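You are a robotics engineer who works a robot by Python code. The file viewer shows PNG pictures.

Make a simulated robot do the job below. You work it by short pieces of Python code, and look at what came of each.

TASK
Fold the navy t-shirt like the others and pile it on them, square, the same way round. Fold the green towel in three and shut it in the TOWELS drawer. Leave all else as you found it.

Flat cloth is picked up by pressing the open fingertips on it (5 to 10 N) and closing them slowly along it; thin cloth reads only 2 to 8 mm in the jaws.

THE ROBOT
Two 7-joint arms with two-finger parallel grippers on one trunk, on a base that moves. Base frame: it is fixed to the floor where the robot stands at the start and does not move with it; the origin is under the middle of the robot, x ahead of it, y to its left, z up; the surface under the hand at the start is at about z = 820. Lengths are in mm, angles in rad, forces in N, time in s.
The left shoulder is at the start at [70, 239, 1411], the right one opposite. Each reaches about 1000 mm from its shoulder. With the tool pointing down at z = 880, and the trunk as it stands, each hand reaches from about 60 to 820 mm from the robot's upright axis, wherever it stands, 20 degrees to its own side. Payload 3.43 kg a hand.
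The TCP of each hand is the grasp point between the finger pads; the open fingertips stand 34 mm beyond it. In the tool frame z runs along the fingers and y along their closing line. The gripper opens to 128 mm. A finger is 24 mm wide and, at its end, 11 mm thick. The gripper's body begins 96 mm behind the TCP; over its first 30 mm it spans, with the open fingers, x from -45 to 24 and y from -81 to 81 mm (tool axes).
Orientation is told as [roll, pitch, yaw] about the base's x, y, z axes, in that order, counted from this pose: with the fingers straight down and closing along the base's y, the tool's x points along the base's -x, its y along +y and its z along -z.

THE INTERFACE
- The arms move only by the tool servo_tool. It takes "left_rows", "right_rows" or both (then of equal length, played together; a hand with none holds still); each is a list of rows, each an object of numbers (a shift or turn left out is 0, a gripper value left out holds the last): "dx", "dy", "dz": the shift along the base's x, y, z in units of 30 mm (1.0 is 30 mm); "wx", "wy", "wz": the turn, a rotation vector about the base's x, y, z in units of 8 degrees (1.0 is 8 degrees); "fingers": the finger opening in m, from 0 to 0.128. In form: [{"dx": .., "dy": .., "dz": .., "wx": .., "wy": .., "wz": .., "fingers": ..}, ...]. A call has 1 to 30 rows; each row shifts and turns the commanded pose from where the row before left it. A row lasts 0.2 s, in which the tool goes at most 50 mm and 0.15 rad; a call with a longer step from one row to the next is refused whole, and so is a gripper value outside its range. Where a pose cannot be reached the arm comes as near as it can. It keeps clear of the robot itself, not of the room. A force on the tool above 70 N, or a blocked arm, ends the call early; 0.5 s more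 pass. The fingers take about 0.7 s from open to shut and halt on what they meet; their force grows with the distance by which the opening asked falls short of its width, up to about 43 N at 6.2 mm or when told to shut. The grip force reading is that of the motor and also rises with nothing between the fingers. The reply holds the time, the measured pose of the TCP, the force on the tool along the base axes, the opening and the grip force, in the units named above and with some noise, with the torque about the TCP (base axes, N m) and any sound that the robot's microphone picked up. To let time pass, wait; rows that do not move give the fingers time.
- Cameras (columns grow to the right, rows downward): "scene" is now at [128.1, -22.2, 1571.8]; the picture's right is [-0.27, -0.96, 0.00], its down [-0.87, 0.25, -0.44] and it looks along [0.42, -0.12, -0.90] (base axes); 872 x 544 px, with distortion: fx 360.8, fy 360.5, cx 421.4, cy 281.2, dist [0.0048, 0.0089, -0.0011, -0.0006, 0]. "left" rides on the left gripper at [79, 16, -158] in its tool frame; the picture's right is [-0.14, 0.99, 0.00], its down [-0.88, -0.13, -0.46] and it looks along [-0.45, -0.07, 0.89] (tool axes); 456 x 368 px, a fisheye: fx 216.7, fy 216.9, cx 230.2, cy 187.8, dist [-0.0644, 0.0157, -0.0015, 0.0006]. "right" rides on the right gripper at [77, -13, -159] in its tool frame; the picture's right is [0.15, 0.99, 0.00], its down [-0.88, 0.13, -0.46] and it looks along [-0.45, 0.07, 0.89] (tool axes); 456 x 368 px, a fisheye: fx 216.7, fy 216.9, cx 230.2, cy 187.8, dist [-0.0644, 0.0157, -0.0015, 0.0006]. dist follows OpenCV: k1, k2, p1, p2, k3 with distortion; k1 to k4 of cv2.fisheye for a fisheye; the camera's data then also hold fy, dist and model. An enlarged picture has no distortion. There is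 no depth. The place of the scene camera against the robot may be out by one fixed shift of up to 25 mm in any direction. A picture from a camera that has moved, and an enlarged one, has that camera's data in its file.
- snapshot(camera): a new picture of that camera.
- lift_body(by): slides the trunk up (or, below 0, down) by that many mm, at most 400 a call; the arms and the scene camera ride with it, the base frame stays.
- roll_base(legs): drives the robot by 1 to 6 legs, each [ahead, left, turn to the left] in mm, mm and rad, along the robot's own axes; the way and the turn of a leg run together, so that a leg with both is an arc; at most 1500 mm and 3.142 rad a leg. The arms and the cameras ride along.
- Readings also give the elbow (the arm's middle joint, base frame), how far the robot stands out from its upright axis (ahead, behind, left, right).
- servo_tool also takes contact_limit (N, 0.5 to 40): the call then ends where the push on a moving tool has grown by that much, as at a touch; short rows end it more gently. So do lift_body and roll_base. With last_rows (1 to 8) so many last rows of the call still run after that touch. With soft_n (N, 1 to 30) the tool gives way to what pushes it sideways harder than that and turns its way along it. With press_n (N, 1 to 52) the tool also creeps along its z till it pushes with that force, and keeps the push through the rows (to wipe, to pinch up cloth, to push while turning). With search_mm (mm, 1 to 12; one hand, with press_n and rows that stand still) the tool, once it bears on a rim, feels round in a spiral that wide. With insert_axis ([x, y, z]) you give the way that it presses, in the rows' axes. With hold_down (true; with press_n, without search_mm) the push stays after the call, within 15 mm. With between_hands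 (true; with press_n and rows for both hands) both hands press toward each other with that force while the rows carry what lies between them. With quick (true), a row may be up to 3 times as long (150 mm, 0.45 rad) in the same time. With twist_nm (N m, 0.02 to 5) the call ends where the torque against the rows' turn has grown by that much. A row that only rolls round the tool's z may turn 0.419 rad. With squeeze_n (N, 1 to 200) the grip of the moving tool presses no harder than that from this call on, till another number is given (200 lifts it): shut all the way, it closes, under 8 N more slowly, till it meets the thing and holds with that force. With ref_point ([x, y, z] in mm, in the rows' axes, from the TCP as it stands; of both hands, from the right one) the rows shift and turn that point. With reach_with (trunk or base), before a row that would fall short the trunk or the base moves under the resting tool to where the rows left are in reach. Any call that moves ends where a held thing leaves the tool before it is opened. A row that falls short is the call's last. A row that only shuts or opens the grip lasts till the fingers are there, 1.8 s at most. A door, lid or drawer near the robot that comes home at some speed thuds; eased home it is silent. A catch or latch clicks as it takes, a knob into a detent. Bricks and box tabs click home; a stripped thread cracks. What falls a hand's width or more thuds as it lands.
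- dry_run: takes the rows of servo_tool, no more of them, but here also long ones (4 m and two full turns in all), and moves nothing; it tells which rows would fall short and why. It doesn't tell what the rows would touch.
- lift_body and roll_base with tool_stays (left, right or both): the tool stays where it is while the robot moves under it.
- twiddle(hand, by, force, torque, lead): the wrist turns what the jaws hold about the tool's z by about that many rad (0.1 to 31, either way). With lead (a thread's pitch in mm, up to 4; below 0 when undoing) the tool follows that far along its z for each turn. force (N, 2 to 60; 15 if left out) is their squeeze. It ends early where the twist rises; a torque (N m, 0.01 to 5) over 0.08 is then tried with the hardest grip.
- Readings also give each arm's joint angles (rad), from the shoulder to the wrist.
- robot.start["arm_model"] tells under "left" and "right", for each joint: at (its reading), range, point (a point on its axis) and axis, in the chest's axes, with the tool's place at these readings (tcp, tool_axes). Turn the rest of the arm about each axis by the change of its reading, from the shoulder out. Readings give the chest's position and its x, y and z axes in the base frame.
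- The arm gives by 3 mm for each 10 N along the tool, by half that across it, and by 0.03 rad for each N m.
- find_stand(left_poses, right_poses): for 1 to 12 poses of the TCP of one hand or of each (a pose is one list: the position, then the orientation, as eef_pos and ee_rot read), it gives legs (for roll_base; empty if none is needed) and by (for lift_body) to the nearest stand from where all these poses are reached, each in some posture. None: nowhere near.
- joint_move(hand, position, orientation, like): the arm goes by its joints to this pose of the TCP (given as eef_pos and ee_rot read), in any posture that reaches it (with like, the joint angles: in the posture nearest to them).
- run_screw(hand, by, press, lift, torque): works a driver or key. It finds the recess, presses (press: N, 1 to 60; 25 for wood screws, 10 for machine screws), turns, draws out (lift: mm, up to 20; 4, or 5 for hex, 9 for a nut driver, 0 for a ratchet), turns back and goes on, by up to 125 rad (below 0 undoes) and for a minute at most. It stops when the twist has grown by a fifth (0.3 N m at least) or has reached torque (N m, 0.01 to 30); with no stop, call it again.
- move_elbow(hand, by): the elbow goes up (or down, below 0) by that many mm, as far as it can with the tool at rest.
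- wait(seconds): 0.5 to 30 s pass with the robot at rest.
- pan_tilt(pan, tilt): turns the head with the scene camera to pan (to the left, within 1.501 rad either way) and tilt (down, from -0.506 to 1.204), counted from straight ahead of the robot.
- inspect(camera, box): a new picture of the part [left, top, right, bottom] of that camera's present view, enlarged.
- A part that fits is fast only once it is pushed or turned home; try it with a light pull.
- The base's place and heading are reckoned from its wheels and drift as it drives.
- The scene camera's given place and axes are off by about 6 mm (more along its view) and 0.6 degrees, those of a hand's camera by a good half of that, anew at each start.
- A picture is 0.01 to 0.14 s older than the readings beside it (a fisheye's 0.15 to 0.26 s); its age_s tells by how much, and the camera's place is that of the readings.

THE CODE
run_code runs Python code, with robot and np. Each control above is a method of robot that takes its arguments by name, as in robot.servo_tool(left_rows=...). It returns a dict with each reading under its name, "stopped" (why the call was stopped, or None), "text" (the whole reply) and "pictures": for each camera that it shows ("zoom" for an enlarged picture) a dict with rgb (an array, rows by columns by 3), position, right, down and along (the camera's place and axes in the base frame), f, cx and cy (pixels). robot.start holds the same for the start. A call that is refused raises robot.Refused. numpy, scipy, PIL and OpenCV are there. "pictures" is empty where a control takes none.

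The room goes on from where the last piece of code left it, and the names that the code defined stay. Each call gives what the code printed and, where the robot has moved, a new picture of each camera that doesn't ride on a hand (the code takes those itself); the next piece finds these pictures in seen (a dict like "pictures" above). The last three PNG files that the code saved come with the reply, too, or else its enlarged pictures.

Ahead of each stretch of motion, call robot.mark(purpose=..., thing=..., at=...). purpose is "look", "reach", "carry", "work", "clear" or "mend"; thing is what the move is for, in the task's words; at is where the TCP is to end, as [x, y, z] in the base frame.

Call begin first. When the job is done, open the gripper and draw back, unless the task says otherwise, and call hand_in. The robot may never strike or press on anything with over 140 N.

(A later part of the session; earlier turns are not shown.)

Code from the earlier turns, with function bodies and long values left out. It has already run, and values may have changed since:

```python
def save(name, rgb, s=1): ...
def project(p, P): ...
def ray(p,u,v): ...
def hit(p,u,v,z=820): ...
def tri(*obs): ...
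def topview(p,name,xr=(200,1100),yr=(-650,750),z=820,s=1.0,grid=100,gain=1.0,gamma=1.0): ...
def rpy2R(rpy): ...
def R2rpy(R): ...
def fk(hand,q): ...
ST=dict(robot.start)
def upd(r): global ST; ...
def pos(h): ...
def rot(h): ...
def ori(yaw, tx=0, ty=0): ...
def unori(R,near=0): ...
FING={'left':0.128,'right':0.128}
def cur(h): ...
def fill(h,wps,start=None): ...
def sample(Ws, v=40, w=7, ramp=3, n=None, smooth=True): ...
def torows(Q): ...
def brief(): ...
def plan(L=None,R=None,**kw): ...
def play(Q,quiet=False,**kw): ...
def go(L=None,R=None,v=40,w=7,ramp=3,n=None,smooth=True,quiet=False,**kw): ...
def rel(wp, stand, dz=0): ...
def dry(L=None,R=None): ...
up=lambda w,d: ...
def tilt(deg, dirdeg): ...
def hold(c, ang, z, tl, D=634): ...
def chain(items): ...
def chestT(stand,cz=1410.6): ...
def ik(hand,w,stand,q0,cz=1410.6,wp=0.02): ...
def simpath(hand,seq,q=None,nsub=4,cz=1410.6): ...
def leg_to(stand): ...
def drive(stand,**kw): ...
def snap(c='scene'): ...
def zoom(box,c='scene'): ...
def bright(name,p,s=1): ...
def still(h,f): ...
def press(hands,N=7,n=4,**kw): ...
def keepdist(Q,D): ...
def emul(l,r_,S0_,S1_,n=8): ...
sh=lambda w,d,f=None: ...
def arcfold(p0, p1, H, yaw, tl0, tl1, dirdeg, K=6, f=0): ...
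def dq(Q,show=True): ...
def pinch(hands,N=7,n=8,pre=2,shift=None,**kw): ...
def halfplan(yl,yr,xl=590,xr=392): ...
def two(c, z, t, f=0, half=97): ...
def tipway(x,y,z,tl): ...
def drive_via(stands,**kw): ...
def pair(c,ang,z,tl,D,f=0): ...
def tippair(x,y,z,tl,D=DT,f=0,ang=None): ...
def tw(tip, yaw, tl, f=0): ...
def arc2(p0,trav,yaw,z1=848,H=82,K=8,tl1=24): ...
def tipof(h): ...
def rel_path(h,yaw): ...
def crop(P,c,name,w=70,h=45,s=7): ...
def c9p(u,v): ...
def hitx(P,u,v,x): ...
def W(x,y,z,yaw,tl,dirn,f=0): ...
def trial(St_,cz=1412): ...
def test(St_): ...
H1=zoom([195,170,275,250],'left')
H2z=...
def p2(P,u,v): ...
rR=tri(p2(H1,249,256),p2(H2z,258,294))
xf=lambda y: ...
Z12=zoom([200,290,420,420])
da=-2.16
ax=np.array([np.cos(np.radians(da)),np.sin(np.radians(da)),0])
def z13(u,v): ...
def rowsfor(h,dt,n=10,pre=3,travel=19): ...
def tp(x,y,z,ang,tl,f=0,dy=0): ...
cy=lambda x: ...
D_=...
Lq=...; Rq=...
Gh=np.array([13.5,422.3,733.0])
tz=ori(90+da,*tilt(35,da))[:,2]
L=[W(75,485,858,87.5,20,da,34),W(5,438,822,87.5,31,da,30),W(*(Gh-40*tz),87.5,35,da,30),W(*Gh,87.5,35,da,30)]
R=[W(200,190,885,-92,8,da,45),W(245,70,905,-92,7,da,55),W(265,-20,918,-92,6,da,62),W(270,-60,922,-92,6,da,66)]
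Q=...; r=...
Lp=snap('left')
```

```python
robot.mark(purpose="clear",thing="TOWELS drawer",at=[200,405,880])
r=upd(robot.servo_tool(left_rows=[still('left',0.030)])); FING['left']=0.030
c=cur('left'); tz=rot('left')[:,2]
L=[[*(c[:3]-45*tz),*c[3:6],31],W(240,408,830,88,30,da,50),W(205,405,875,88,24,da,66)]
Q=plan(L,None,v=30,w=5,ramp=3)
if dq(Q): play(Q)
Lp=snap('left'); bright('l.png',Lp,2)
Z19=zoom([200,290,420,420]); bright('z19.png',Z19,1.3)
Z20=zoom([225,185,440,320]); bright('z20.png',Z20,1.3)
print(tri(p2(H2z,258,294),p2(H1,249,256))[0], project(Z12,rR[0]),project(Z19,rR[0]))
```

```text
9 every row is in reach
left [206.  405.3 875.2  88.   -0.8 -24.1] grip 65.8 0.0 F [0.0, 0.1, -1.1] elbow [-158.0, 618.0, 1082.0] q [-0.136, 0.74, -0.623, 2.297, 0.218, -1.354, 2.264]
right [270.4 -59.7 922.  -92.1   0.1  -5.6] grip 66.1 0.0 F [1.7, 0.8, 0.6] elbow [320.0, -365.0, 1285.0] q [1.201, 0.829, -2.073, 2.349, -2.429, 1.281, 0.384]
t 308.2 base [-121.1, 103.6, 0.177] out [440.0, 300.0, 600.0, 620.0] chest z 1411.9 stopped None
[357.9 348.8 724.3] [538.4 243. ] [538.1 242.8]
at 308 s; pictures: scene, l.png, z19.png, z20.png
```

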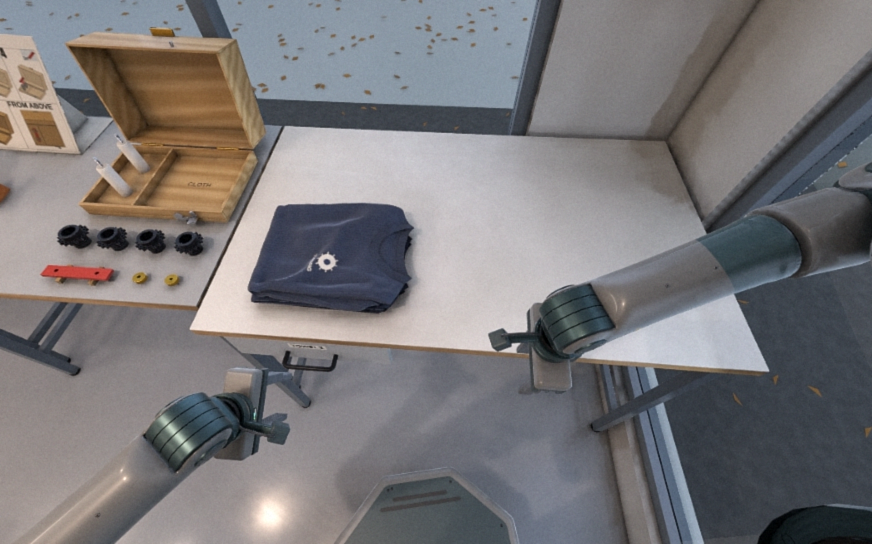

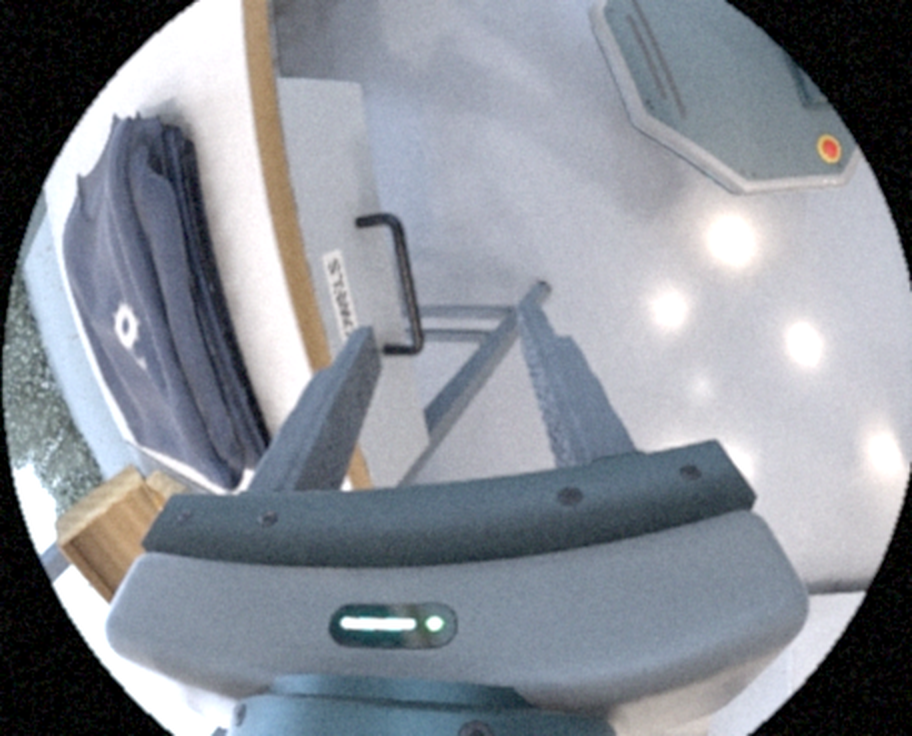

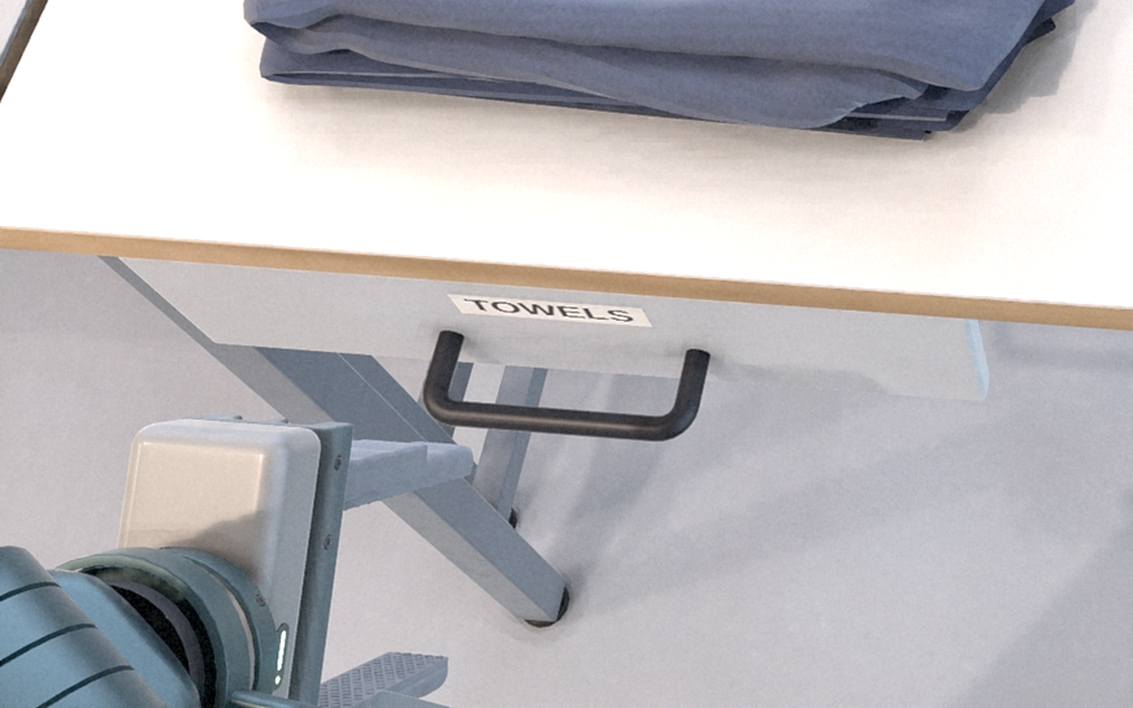

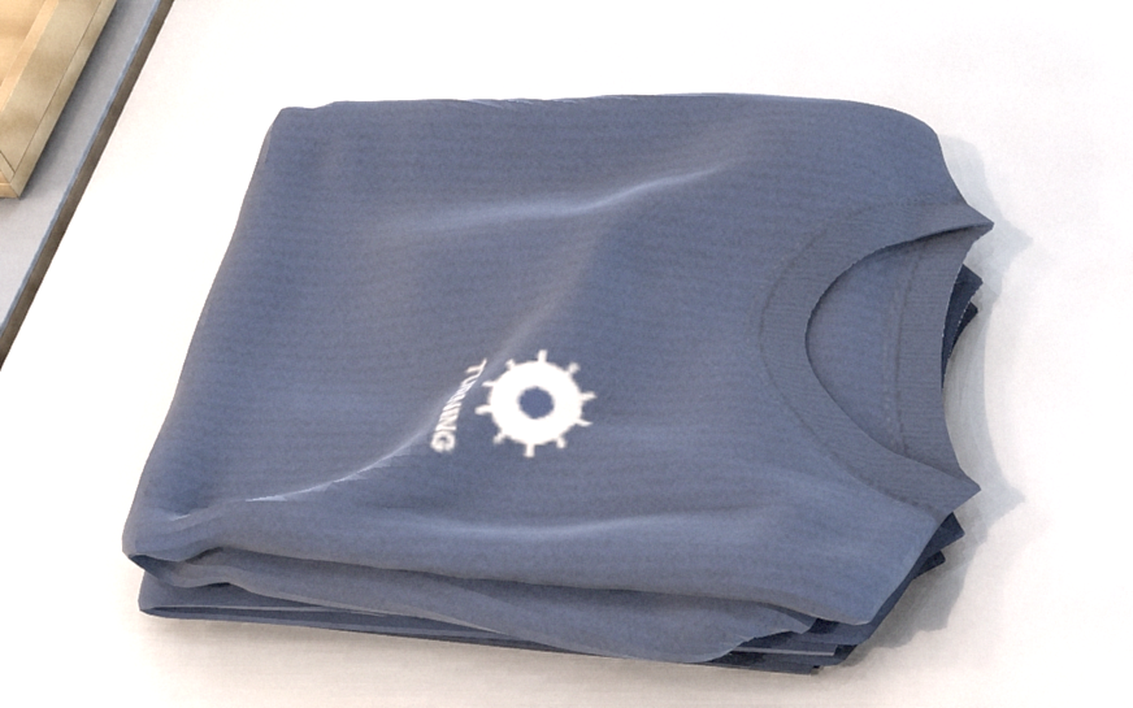

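Request:
hand_in()

```text
Handed in.
```

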